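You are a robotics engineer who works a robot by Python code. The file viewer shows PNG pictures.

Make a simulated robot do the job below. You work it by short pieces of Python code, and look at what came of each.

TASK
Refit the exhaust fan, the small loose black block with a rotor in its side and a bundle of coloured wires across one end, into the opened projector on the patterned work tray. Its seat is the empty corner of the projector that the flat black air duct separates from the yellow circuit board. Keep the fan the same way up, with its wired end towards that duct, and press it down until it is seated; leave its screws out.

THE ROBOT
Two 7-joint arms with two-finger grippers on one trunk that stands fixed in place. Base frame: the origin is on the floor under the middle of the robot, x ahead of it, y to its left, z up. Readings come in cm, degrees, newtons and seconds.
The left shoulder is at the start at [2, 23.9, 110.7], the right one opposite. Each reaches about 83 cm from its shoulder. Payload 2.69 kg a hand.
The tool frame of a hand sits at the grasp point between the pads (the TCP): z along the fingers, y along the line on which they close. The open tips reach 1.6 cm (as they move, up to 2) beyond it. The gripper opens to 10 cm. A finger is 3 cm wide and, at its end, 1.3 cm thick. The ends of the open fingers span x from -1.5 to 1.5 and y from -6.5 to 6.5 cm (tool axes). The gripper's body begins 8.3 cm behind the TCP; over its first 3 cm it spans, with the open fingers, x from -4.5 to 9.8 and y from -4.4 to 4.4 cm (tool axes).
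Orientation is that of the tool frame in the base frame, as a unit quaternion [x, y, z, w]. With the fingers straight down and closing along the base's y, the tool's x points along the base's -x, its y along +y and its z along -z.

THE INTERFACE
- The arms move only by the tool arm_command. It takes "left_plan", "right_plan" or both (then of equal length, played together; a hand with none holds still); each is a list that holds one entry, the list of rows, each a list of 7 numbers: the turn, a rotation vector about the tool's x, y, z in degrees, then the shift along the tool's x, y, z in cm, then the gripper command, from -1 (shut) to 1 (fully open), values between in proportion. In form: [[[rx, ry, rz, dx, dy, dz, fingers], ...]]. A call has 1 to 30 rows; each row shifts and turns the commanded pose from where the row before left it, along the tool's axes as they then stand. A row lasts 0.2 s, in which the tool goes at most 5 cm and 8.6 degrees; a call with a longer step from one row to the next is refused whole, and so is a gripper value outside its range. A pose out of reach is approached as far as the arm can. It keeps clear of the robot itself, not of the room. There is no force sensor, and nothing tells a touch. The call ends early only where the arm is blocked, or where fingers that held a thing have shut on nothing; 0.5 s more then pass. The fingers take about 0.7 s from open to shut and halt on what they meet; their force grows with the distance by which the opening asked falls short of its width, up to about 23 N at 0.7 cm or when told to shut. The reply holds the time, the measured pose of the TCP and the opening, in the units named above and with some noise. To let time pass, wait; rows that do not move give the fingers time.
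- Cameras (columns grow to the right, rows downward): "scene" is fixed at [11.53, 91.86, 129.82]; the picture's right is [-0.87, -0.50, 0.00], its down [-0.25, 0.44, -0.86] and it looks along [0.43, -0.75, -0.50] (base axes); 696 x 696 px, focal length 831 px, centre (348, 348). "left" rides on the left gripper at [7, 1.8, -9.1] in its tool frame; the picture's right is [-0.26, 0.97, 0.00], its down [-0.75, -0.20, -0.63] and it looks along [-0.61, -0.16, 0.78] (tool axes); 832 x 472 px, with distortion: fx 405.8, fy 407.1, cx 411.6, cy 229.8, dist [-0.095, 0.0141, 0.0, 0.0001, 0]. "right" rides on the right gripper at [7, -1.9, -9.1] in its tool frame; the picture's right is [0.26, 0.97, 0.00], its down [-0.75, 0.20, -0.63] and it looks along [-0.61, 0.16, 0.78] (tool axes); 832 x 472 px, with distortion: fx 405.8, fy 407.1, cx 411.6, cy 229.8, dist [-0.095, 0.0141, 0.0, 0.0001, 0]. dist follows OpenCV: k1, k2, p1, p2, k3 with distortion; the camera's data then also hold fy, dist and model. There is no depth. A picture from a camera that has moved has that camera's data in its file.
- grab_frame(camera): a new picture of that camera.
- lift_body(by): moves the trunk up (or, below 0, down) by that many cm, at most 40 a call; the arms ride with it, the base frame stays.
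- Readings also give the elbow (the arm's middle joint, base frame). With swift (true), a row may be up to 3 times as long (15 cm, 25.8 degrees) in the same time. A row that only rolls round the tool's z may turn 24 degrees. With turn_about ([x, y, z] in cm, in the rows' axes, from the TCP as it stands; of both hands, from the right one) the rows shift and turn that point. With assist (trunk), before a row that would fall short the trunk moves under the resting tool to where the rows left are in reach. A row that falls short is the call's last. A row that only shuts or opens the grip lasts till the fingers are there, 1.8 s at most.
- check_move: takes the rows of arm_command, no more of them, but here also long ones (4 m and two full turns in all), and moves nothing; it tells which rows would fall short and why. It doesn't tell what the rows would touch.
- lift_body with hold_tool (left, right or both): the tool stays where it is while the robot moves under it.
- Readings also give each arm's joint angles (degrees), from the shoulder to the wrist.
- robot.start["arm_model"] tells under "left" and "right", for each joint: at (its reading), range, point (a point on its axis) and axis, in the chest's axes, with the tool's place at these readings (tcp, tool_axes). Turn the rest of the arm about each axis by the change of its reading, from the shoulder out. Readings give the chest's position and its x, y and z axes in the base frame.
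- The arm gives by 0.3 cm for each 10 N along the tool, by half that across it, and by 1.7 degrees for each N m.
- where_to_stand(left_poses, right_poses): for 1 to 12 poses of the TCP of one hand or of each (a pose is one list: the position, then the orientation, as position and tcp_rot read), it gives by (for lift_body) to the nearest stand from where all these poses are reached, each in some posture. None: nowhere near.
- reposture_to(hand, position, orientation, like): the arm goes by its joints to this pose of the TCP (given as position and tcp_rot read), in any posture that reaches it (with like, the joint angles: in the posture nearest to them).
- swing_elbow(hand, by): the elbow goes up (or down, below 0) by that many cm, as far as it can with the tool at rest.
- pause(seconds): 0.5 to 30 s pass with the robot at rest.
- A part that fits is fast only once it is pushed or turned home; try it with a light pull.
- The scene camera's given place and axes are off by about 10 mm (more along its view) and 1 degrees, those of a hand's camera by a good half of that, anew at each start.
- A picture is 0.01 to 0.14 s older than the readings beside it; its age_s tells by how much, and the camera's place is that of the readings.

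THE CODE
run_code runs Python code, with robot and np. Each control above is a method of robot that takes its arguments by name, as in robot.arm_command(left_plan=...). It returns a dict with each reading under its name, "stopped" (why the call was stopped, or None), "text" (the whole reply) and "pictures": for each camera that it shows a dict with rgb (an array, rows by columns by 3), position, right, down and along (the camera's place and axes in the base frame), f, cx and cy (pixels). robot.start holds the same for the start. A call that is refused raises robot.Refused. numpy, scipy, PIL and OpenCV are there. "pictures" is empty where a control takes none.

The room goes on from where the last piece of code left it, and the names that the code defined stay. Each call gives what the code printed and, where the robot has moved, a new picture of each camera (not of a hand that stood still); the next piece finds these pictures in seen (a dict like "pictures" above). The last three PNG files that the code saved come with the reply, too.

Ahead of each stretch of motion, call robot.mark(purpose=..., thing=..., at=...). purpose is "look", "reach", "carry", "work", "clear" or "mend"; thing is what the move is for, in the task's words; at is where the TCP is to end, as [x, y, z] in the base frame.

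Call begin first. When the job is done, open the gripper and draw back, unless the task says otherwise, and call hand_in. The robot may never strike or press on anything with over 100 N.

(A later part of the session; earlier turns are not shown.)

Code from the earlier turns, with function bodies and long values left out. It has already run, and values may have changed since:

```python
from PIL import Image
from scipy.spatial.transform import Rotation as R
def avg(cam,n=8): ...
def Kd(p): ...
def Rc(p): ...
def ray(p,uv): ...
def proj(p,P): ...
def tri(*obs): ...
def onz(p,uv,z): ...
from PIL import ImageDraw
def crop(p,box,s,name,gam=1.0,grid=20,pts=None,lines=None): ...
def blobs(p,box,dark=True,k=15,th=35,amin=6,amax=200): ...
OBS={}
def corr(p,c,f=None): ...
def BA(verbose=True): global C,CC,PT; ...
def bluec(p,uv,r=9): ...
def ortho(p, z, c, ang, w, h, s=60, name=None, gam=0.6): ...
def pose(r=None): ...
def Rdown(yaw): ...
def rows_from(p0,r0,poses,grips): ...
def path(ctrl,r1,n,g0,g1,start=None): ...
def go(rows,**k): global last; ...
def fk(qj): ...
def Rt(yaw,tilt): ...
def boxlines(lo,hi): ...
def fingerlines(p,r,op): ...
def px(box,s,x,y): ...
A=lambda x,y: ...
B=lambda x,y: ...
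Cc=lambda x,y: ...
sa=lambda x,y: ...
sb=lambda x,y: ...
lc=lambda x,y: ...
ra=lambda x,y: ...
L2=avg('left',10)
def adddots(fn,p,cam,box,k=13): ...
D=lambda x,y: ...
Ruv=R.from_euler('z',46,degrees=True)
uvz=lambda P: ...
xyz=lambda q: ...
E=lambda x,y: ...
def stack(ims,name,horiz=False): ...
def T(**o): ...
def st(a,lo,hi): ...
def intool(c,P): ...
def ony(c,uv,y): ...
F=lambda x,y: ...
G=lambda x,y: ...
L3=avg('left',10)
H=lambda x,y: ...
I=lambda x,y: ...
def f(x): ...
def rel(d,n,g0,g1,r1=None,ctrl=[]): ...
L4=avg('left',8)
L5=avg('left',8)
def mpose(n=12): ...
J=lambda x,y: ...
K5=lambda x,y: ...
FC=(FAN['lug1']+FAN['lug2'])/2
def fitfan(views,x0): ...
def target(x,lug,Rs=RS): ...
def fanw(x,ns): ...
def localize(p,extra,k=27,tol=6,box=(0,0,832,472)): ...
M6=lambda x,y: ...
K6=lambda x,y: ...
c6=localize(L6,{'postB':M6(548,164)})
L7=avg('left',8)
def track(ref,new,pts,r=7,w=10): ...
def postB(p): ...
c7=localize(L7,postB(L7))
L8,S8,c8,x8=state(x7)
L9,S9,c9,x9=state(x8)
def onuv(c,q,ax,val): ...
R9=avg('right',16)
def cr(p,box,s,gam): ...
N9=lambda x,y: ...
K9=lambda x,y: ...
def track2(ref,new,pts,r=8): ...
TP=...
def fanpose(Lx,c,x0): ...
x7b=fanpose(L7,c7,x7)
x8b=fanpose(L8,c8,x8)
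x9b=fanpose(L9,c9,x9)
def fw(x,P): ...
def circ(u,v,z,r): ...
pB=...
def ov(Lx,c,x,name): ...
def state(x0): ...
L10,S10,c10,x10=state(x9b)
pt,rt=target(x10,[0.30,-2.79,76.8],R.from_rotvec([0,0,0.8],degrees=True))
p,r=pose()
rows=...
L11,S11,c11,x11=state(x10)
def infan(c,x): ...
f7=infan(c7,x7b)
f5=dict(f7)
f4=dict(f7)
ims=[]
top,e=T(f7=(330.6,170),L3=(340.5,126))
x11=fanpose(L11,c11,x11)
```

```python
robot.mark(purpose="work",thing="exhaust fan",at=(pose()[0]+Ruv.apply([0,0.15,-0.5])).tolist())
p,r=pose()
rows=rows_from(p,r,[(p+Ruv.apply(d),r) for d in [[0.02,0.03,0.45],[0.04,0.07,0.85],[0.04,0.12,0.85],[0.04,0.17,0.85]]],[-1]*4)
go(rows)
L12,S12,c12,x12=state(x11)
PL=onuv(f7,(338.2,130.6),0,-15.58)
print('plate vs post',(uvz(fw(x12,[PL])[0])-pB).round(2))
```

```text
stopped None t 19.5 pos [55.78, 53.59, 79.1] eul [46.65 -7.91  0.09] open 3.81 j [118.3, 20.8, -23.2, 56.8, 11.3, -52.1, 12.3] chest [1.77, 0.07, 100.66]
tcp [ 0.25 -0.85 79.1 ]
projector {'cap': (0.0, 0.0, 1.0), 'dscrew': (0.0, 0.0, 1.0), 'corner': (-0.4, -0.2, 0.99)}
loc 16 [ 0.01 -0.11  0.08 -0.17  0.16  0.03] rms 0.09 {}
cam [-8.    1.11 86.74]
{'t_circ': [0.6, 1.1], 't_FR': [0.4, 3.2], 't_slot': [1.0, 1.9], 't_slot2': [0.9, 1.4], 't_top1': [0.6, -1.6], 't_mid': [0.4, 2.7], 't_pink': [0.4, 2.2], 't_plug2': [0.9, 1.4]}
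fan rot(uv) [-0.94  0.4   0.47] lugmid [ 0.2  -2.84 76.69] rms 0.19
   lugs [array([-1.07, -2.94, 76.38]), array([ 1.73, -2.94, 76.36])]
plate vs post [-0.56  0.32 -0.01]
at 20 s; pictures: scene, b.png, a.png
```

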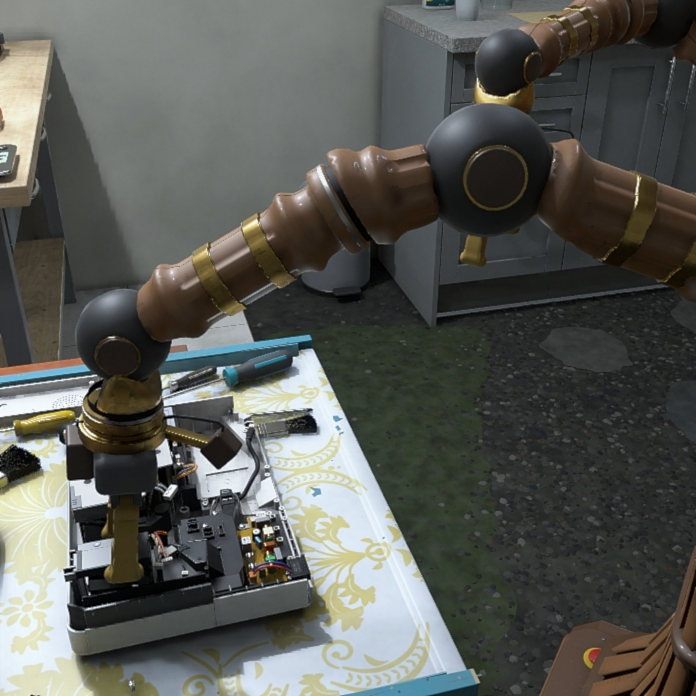

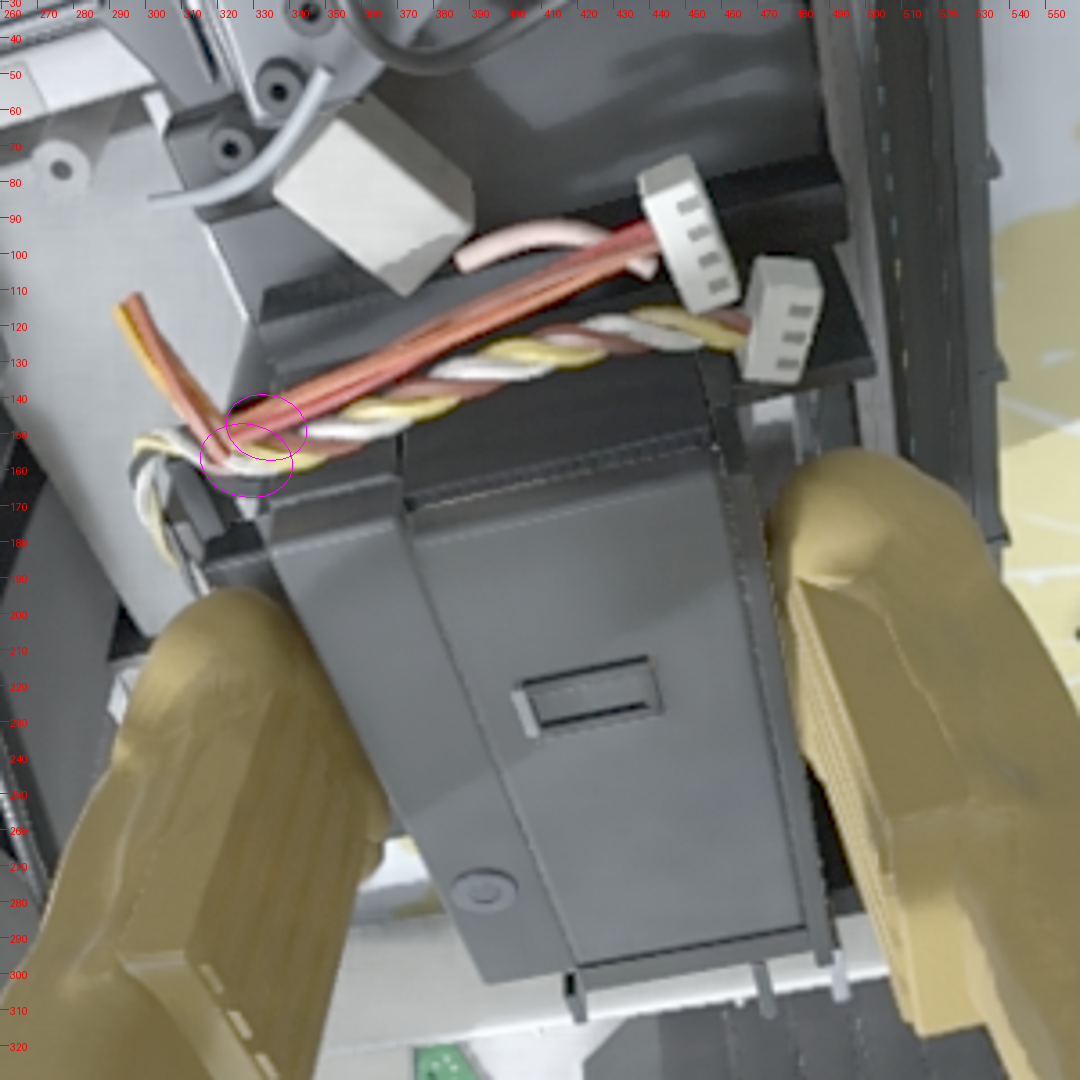

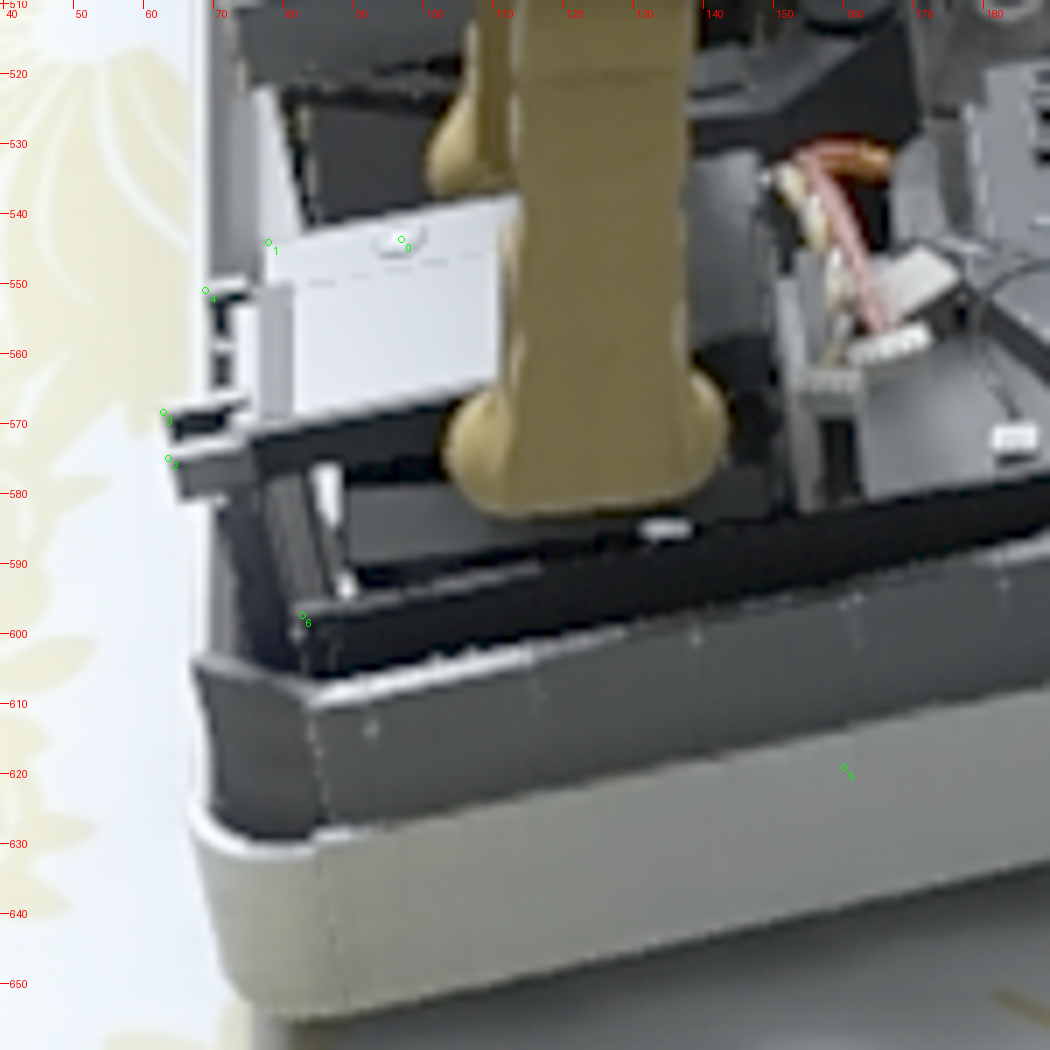

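```python
p,r=pose()
rows=rows_from(p,r,[(p+Ruv.apply(d),r) for d in [[0.06,0.06,0],[0.12,0.12,0],[0.17,0.17,0]]],[-1]*3)
go(rows)
L13,S13,c13,x13=state(x12)
print('plate vs post',(uvz(fw(x13,[PL])[0])-pB).round(2))
```

```text
stopped None t 20.2 pos [55.66, 53.91, 78.99] eul [46.64 -7.8   0.13] open 3.81 j [118.2, 21.1, -23.1, 56.6, 11.2, -52.4, 12.0] chest [1.77, 0.07, 100.67]
tcp [ 0.39 -0.54 78.99]
projector {'cap': (0.0, 0.0, 1.0), 'dscrew': (0.0, 0.0, 1.0), 'corner': (-0.4, -0.2, 0.99)}
loc 16 [ 0.04 -0.06 -0.07 -0.13  0.12 -0.03] rms 0.1 {}
cam [-7.96  1.29 86.77]
{'t_circ': [0.6, 1.1], 't_FR': [0.4, 3.2], 't_slot': [1.0, 1.9], 't_slot2': [0.9, 1.4], 't_top1': [0.6, -1.6], 't_mid': [0.3, 2.7], 't_pink': [0.2, 2.1], 't_plug2': [0.9, 1.4]}
fan rot(uv) [-0.89  0.61  0.4 ] lugmid [ 0.18 -2.67 76.68] rms 0.19
   lugs [array([-1.08, -2.77, 76.38]), array([ 1.72, -2.77, 76.35])]
plate vs post [-0.57  0.49 -0.01]
at 20 s; pictures: scene, b.png, a.png
```

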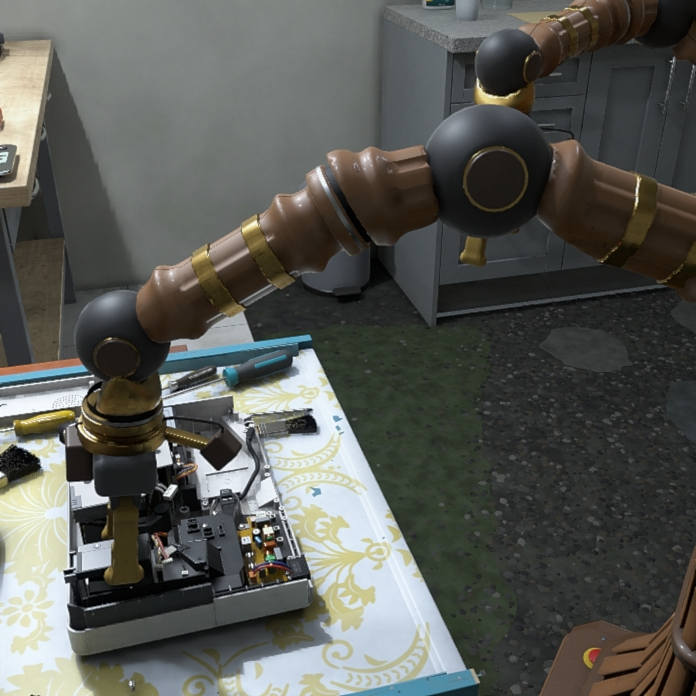

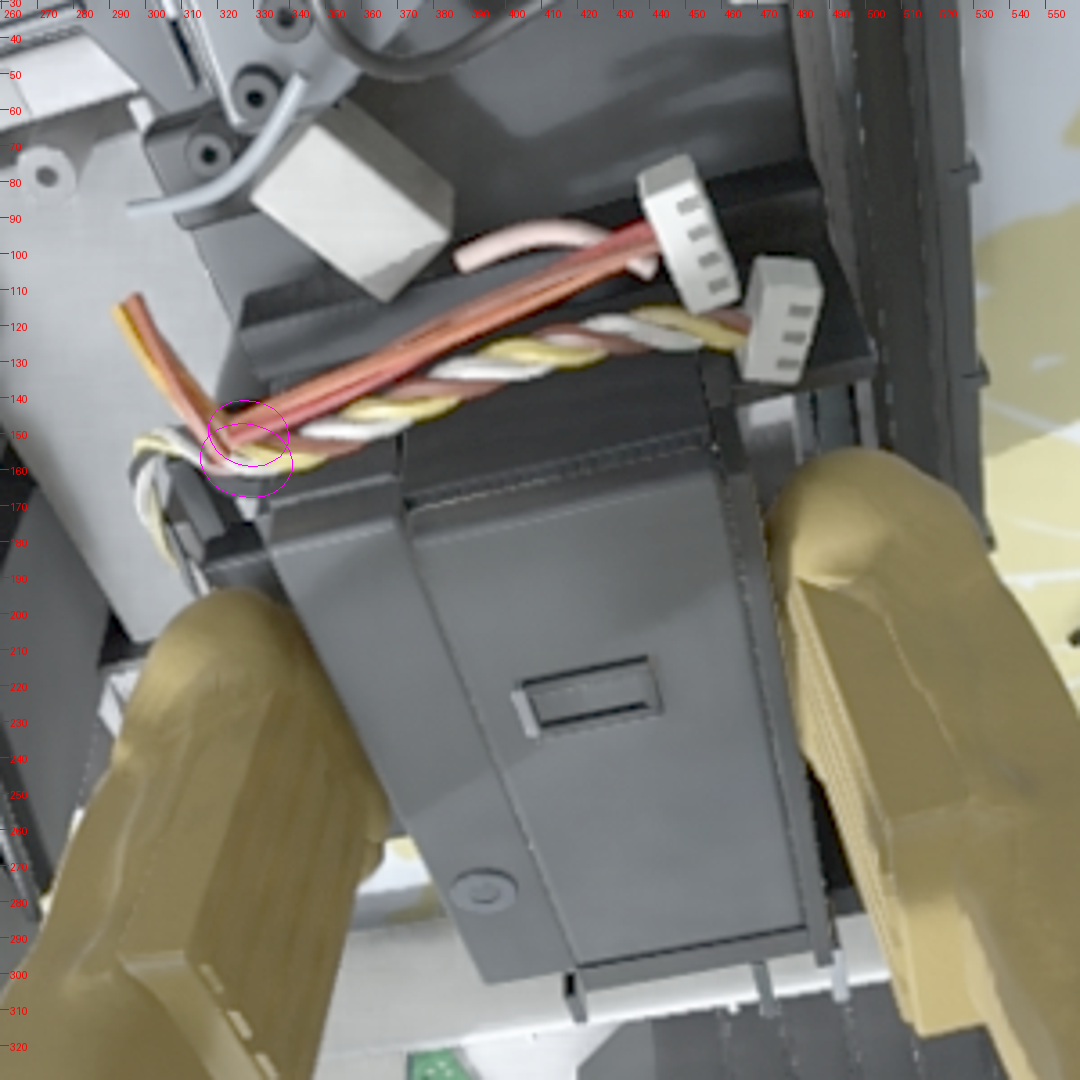

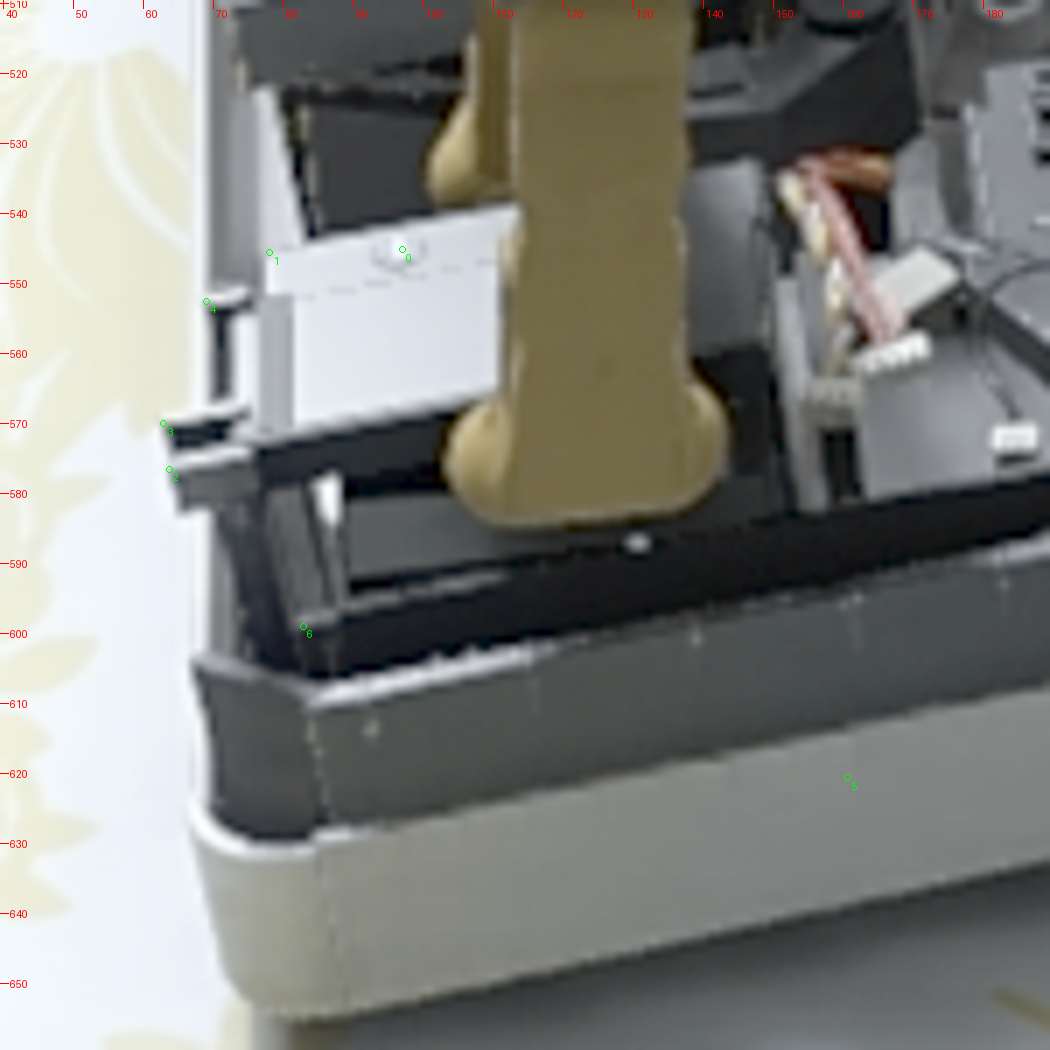

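```python
p,r=pose()
rows=rows_from(p,r,[(p+Ruv.apply(d),r) for d in [[0.07,-0.05,-0.1],[0.12,-0.09,-0.3],[0.12,-0.10,-0.55],[0.12,-0.10,-0.8]]],[-1]*4)
go(rows)
L14,S14,c14,x14=state(x13)
print('plate vs post',(uvz(fw(x14,[PL])[0])-pB).round(2))
```

```text
stopped None t 21.3 pos [55.84, 53.96, 78.94] eul [46.56 -7.77 -0.22] open 3.81 j [117.5, 21.6, -22.8, 55.3, 11.4, -52.7, 11.9] chest [1.67, -0.16, 100.72]
tcp [ 0.55 -0.63 78.94]
projector {'cap': (0.0, 0.0, 1.0), 'dscrew': (0.0, 0.0, 1.0), 'corner': (-0.4, -0.2, 0.99)}
loc 15 [ 0.03 -0.06 -0.   -0.02  0.07 -0.01] rms 0.1 {}
cam [-7.71  1.36 86.62]
{'t_circ': [0.8, -0.9], 't_FR': [0.2, 5.6], 't_slot': [1.5, 2.4], 't_slot2': [1.5, 1.9], 't_top1': [-0.5, -5.4], 't_mid': [0.7, 5.4], 't_pink': [-0.1, 4.9], 't_plug2': [1.8, 3.8]}
fan rot(uv) [-1.56  3.02  0.29] lugmid [ 0.39 -2.66 76.6 ] rms 0.23
   lugs [array([-0.89, -2.77, 76.35]), array([ 1.91, -2.77, 76.2 ])]
plate vs post [-0.4   0.49 -0.03]
at 21 s; pictures: scene, b.png, a.png
```

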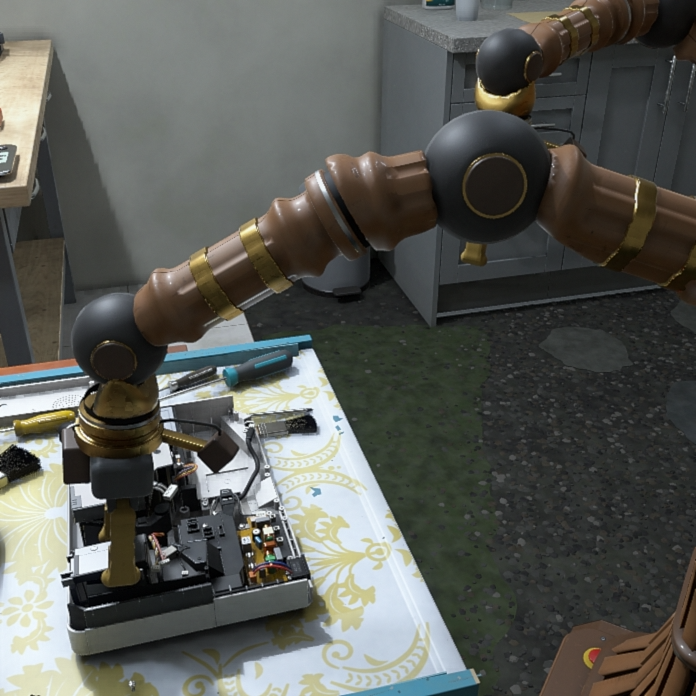

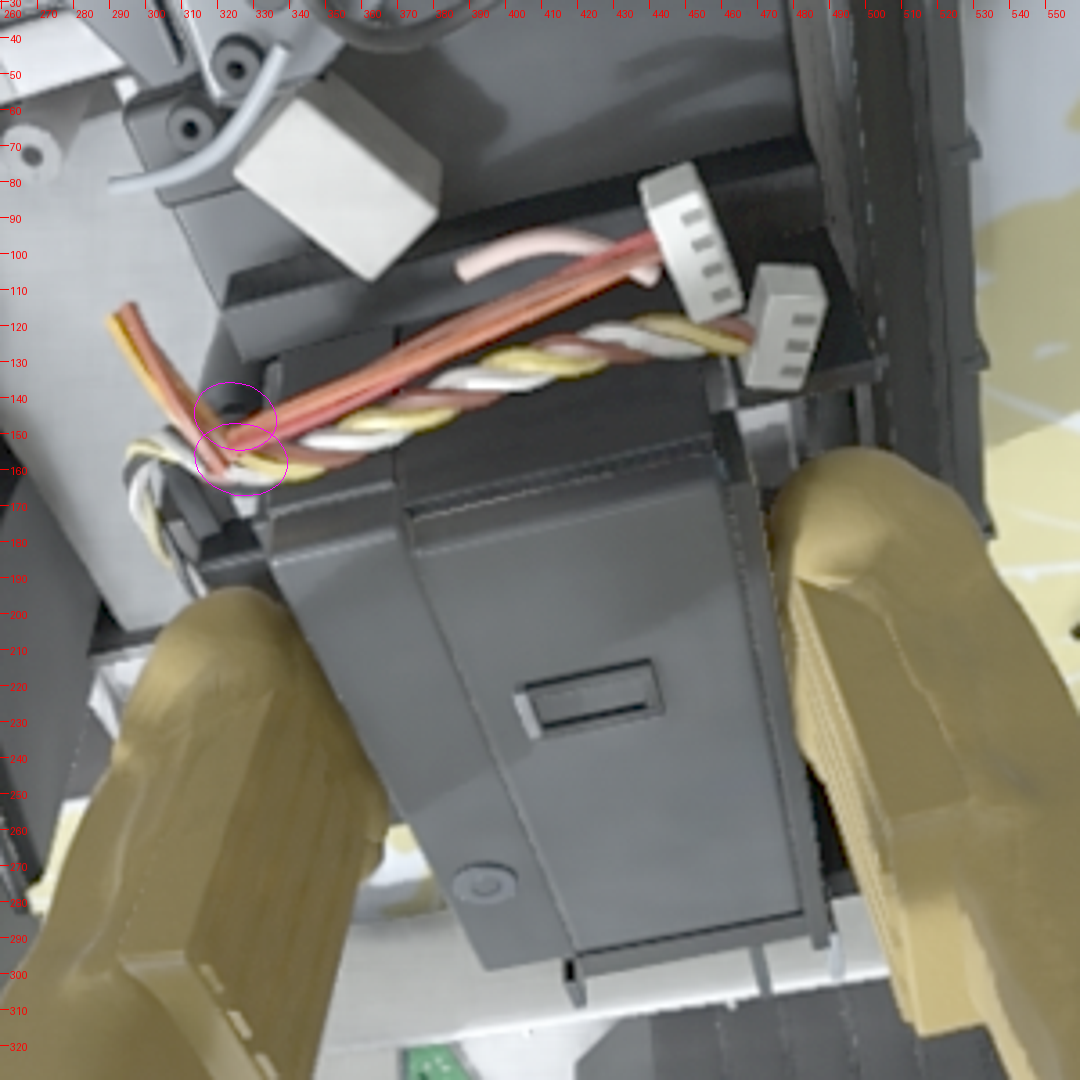

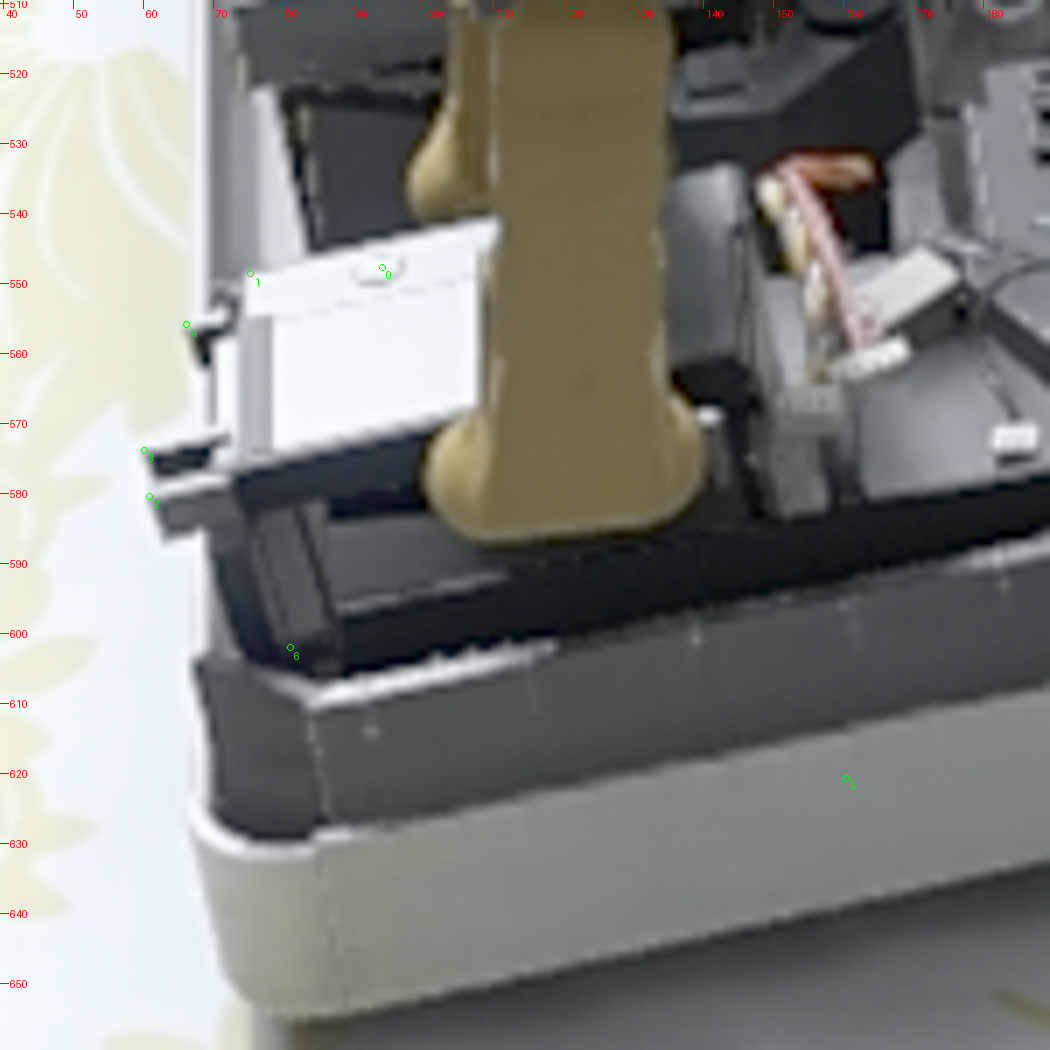

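```python
p,r=pose()
rows=rows_from(p,r,[(p+Ruv.apply(d),r) for d in [[0,-0.07,0.25],[0,-0.14,0.35],[0,-0.2,0.35]]],[-1]*3)
go(rows)
L15,S15,c15,x15=state(x14)
print('plate vs post',(uvz(fw(x15,[PL])[0])-pB).round(2))
```

```text
stopped None t 22.1 pos [55.86, 53.96, 78.95] eul [46.64 -7.7   0.18] open 3.81 j [117.5, 21.3, -22.9, 55.3, 11.2, -52.9, 12.2] chest [1.69, -0.11, 100.71]
tcp [ 0.57 -0.65 78.95]
projector {'cap': (0.0, 0.0, 1.0), 'dscrew': (0.0, 0.0, 1.0), 'corner': (-0.4, -0.2, 0.99)}
loc 14 [ 0.01 -0.12  0.07 -0.06  0.12 -0.12] rms 0.09 {}
cam [-7.7   1.29 86.65]
{'t_circ': [0.8, -0.9], 't_FR': [0.3, 5.6], 't_slot': [1.5, 2.4], 't_slot2': [1.5, 1.9], 't_top1': [-0.4, -5.5], 't_mid': [0.7, 5.4], 't_pink': [-0.1, 4.9], 't_plug2': [1.9, 3.8]}
fan rot(uv) [-1.28  3.04  0.38] lugmid [ 0.41 -2.67 76.6 ] rms 0.23
   lugs [array([-0.87, -2.78, 76.35]), array([ 1.92, -2.78, 76.2 ])]
plate vs post [-0.39  0.48 -0.02]
at 22 s; pictures: scene, b.png, a.png
```

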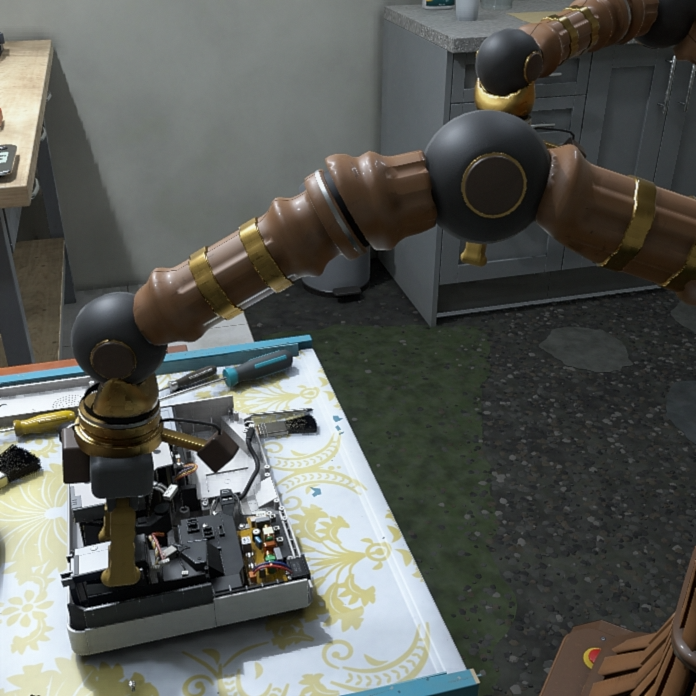

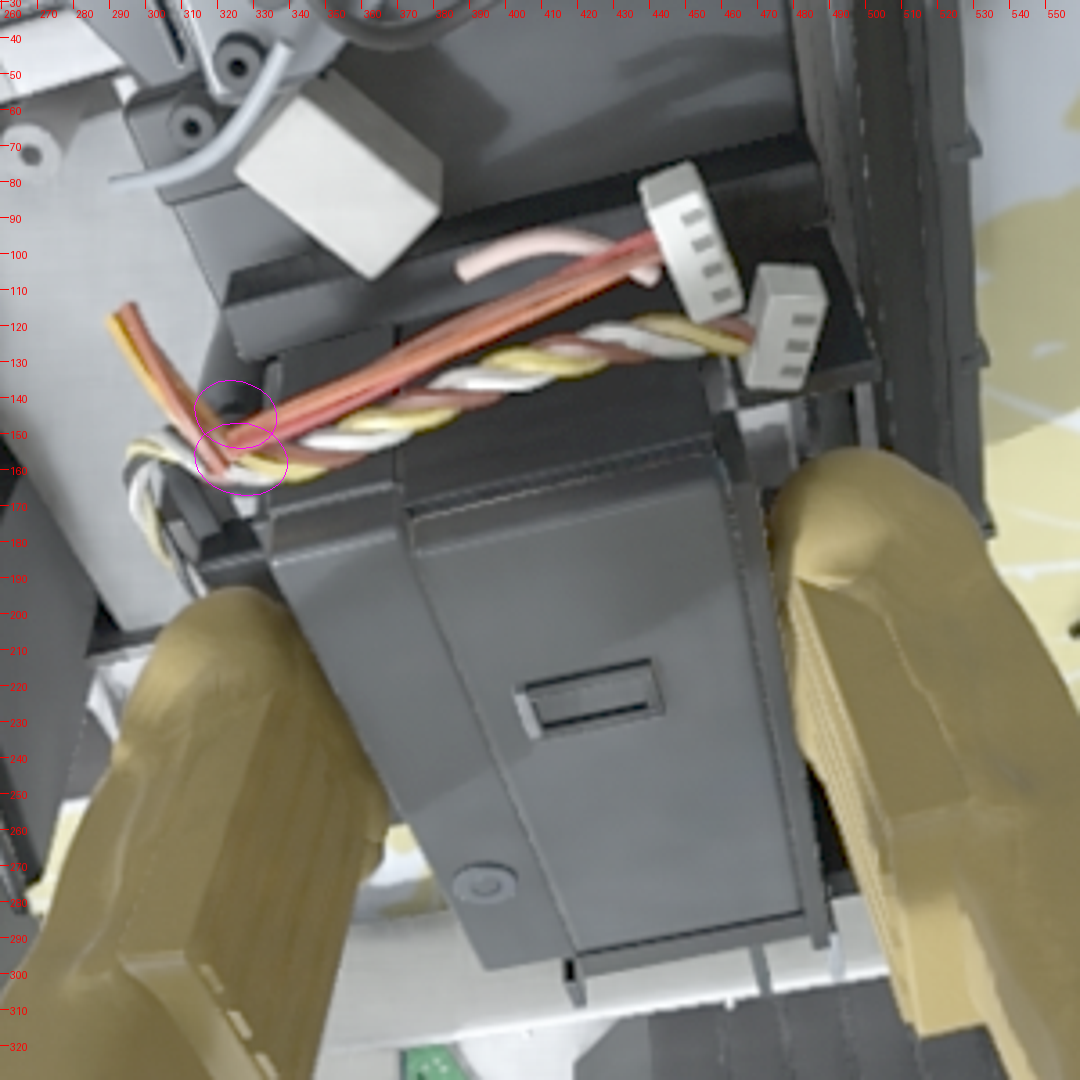

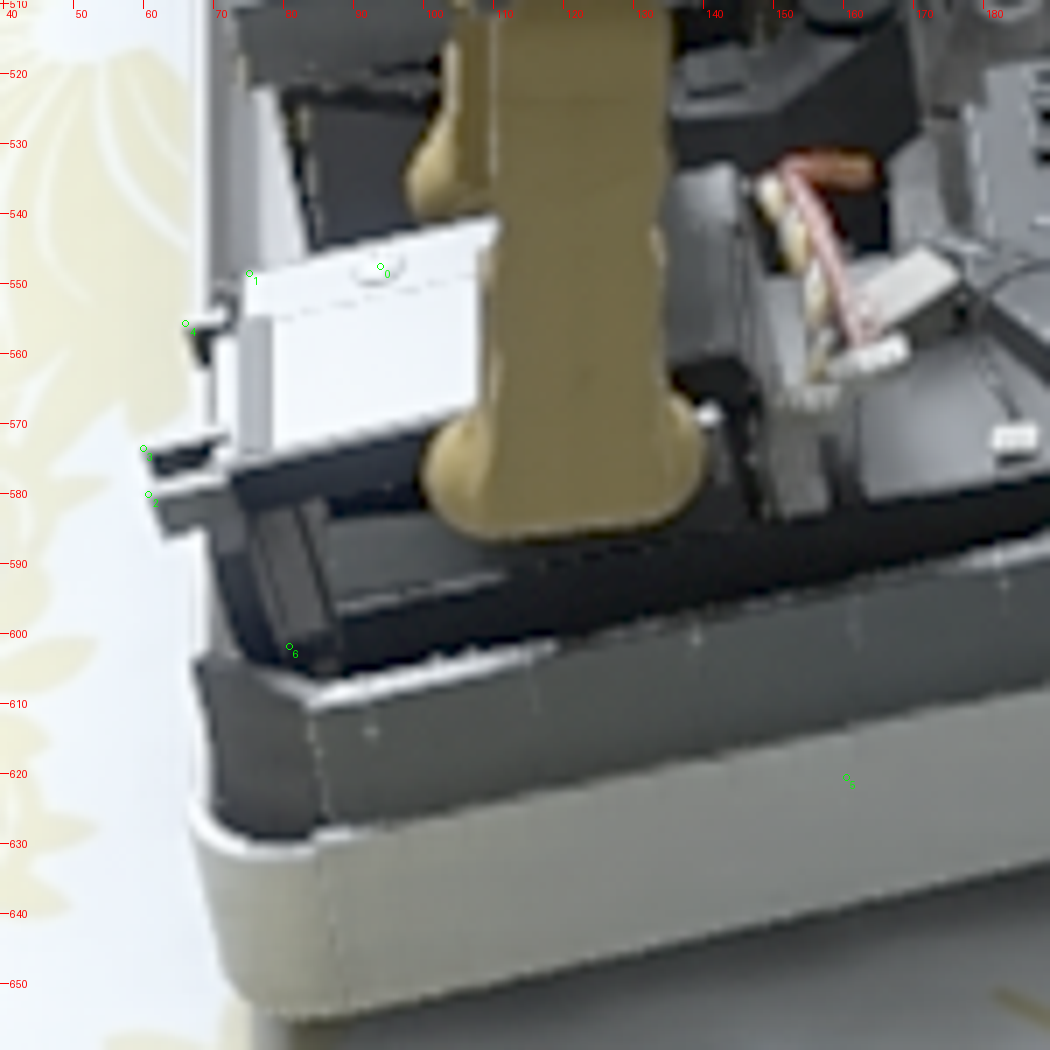

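```python
print('cross bottom B side',[onuv(c,q,1,6.56) for c,q in[(C['L2'],(333,47)),(C['L2'],(334.7,54)),(C['L3'],(334,127.5)),(C['L3'],(337.5,134)),(f7,(325.8,166)),(f7,(328,172.5))]])
print('block bottom',[onuv(c,q,0,-14.45) for c,q in[(C['L2'],(338,53.3)),(C['L3'],(340,133.5)),(f7,(329.5,172.3))]],'top',[onuv(c,q,0,-14.45) for c,q in[(C['L2'],(338,57.8)),(C['L3'],(340,140.5)),(f7,(329.5,181.3))]])
for nm,a,b in[('knot',(331,21),(331,108)),('loop1',(314.5,29),(310,111)),('wire end',(329,72),(330,158))]:print(nm,T(L2=a,L3=b))
print('knot',T(f7=(320,155),L3=(331,108),L2=(331,21)))
print('conn corner',T(c6=(0,0),c7=(0,0)) if 0 else uvz(tri((c6,np.array(M6(622,70))),(c7,np.array(px((300,0),5,378,208))),(c15,np.array(N9(372,279))))[0]))
print('rib corner',uvz(tri((c7,np.array(px((300,0),5,236,310))),(c15,np.array(N9(246,360))),(C['S0'],np.array(OBS['rib0']['S0'])))[0]))
ims=[]
for z in(74.3,74.9,75.5,76.1):
    ims.append(np.concatenate([np.array(ortho(c,z,xyz([-16,8.5,0]),46,4,6,55,gam=0.7)) for c in(C['L2'],C['L3'],f7,C['S0'],C['L0'])],1))
stack(ims,'a.png')
R15=avg('right',24)
stack([cr(R15,(782,290,832,365),12,.45),cr(R9,(782,290,832,365),12,.45)],'b.png',True)
crop(L15,(290,110,360,195),12,'c.png',0.4,grid=10)
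```

```text
cross bottom B side [array([-14.61,   6.56,  73.99]), array([-14.35,   6.56,  74.16]), array([-14.54,   6.56,  74.16]), array([-14.22,   6.56,  74.11]), array([-14.48,   6.56,  74.18]), array([-14.26,   6.56,  74.26])]
block bottom [array([-14.45,   6.8 ,  74.49]), array([-14.45,   6.8 ,  74.53]), array([-14.45,   6.73,  74.55])] top [array([-14.45,   6.86,  75.05]), array([-14.45,   6.85,  75.  ]), array([-14.45,   6.79,  75.04])]
knot (array([-16.28,   7.42,  76.2 ]), [[0.2, 0.0], [-0.2, -0.0]])
loop1 (array([-15.93,   6.44,  75.29]), [[0.2, 0.0], [-0.2, -0.0]])
wire end (array([-14.03,   6.32,  75.25]), [[0.3, 0.0], [-0.4, -0.0]])
knot (array([-16.33,   7.45,  76.34]), [[0.1, -0.6], [-0.3, 0.8], [0.2, -0.2]])
conn corner [-2.50020127 -1.02425271 76.86      ]
rib corner [-1.96326824 -2.27125027 76.65      ]
at 22 s; pictures: a.png, b.png, c.png
```

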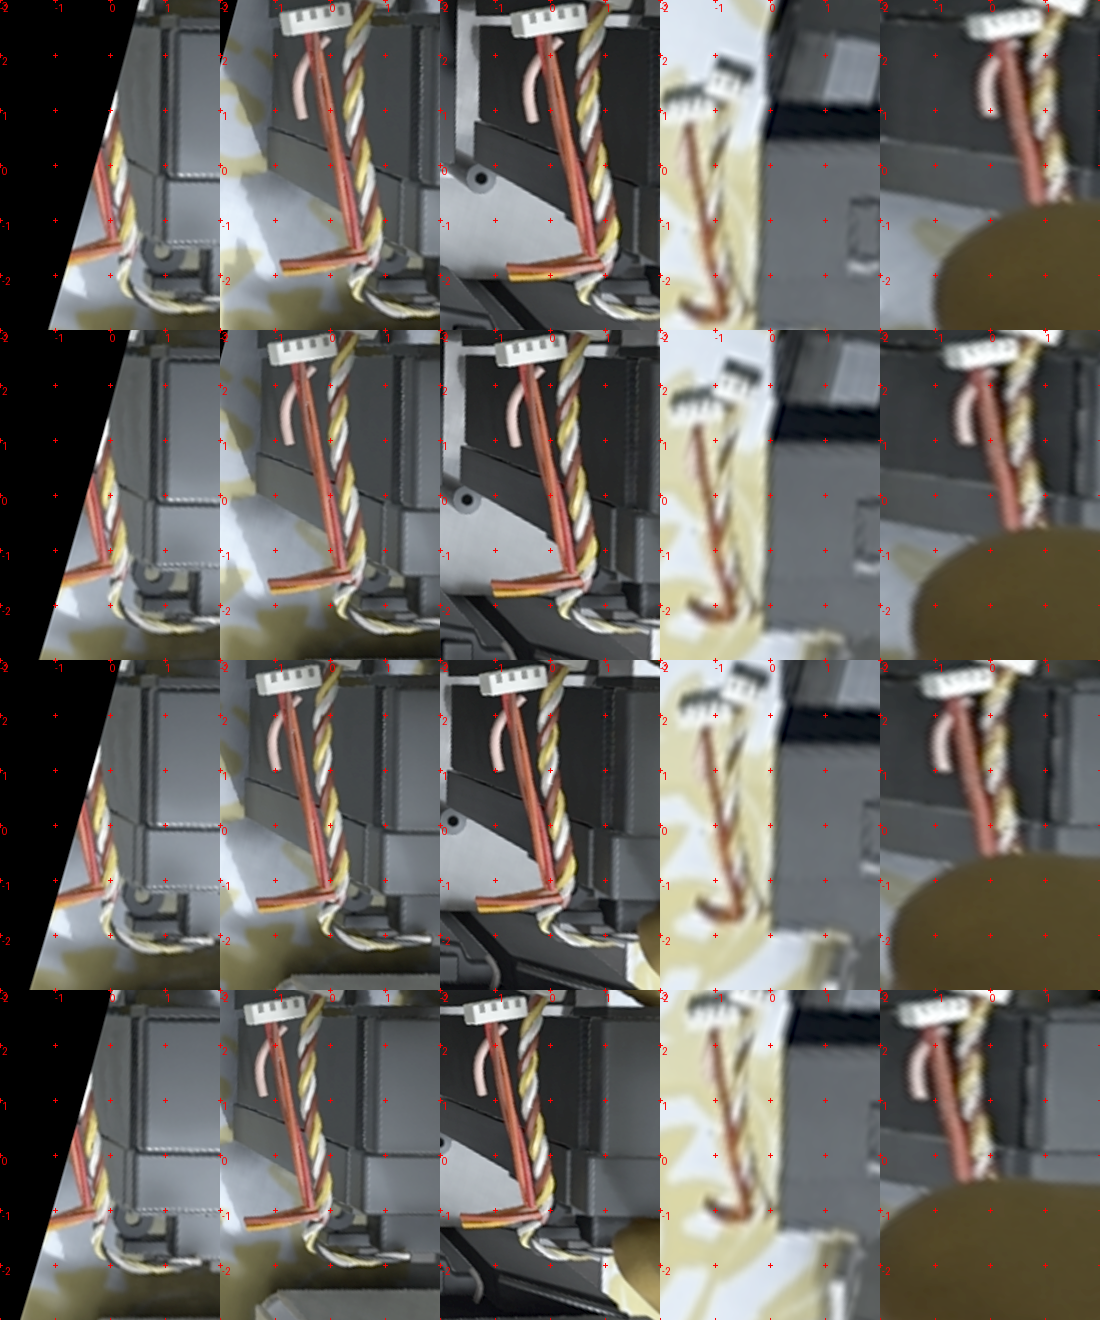

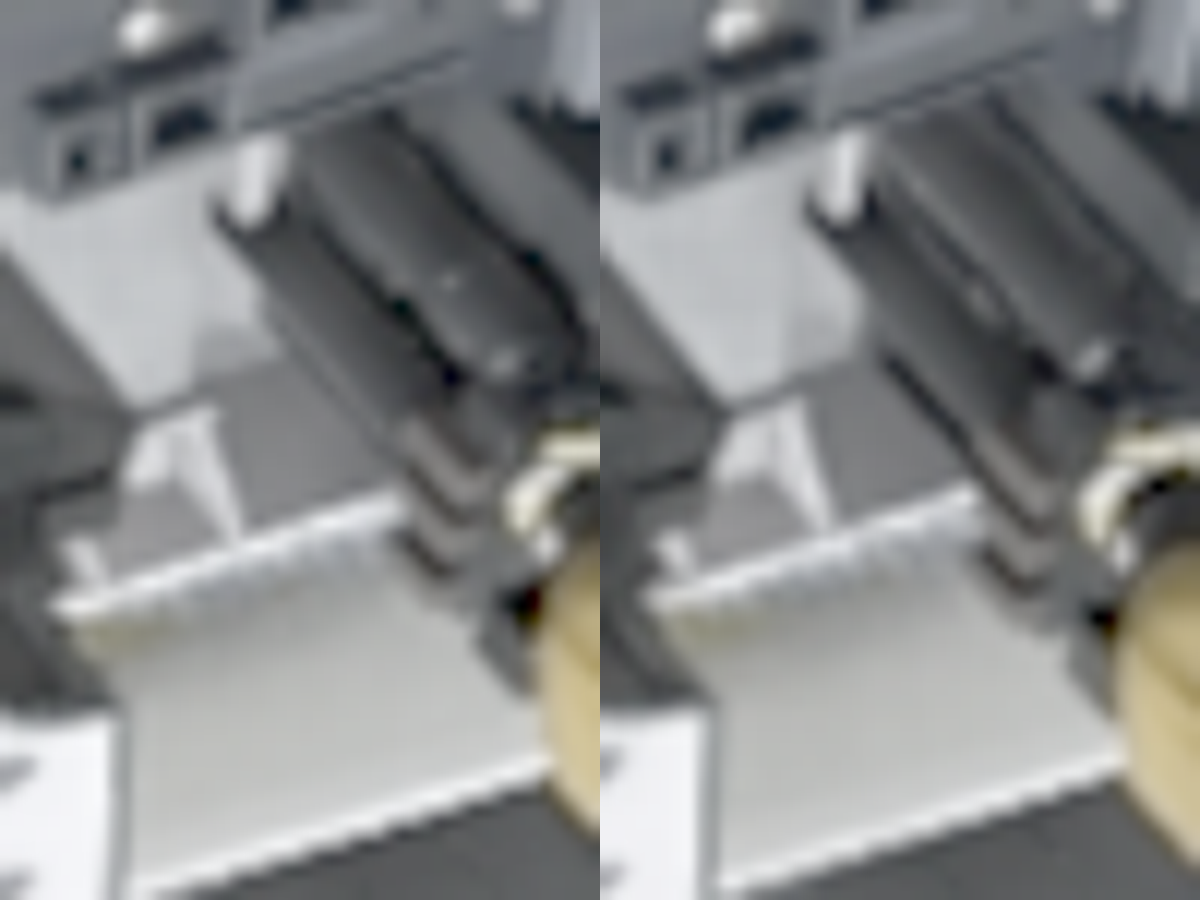

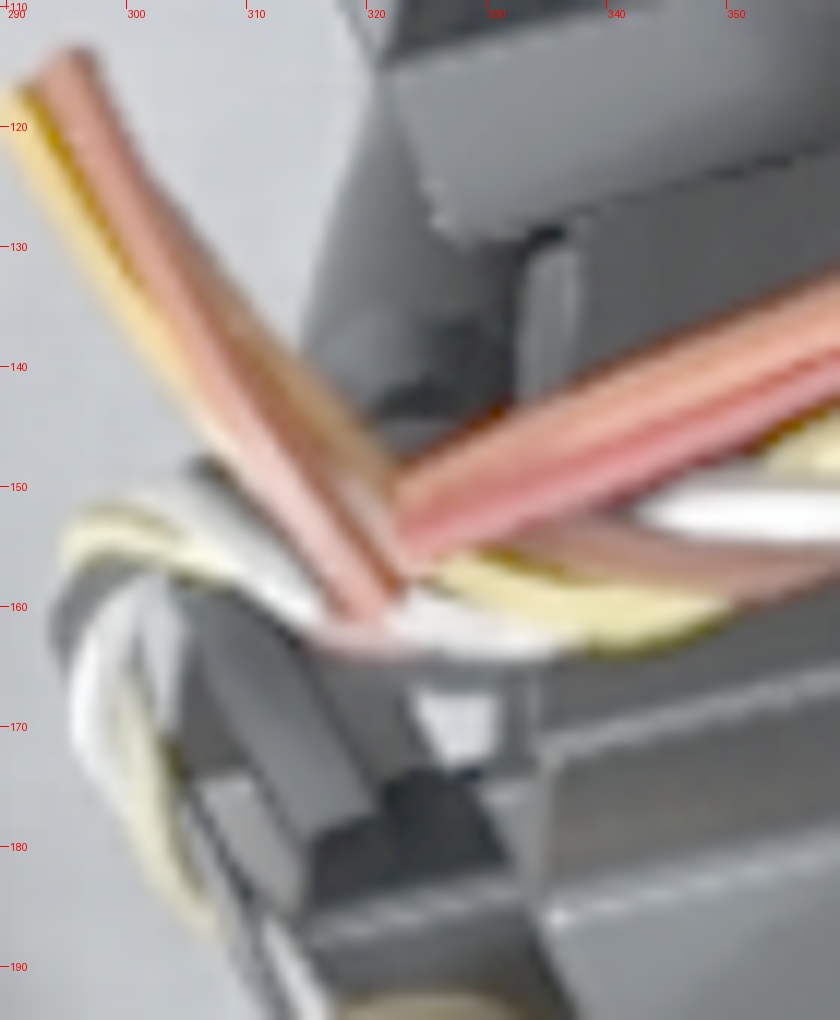

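```python
def about(steps,piv):
    p,r=pose();out=[]
    for d,rv in steps:
        dR=R.from_rotvec(Ruv.apply(rv),degrees=True);out.append((piv+Ruv.apply(d)+dR.apply(p-piv),dR*r))
    return rows_from(p,r,out,[-1]*len(out))
go(about([([0,-0.07,0.06],[0,-0.4,0]),([0,-0.14,0.06],[0,-0.8,0]),([0,-0.2,0.06],[0,-1.1,0])],fanw(x15,['lug2'])[0]))
L16,S16,c16,x16=state(x15)
print('plate vs post',(uvz(fw(x16,[PL])[0])-pB).round(2))
```

```text
stopped None t 23.0 pos [55.85, 53.76, 78.75] eul [46.58 -8.16  0.98] open 3.81 j [117.3, 20.5, -23.3, 56.0, 10.9, -52.2, 12.9] chest [1.67, -0.12, 100.71]
tcp [ 0.42 -0.78 78.75]
projector {'cap': (-0.2, 0.0, 1.0), 'dscrew': (0.0, 0.0, 0.99), 'corner': (-0.4, -0.2, 0.98)}
loc 14 [ 0.04 -0.13  0.03 -0.    0.08 -0.03] rms 0.1 {}
cam [-7.93  1.05 86.4 ]
{'t_circ': [0.6, 0.7], 't_FR': [0.2, 3.4], 't_slot': [1.0, 2.0], 't_slot2': [1.2, 1.6], 't_top1': [0.2, -2.2], 't_mid': [0.6, 2.9], 't_pink': [0.8, 2.4], 't_plug2': [1.4, 1.9]}
fan rot(uv) [-0.09  0.61  0.39] lugmid [ 0.29 -2.73 76.33] rms 0.22
   lugs [array([-0.98, -2.83, 76.02]), array([ 1.82, -2.83, 75.99])]
plate vs post [-0.47  0.44 -0.36]
at 23 s; pictures: scene, b.png, a.png
```

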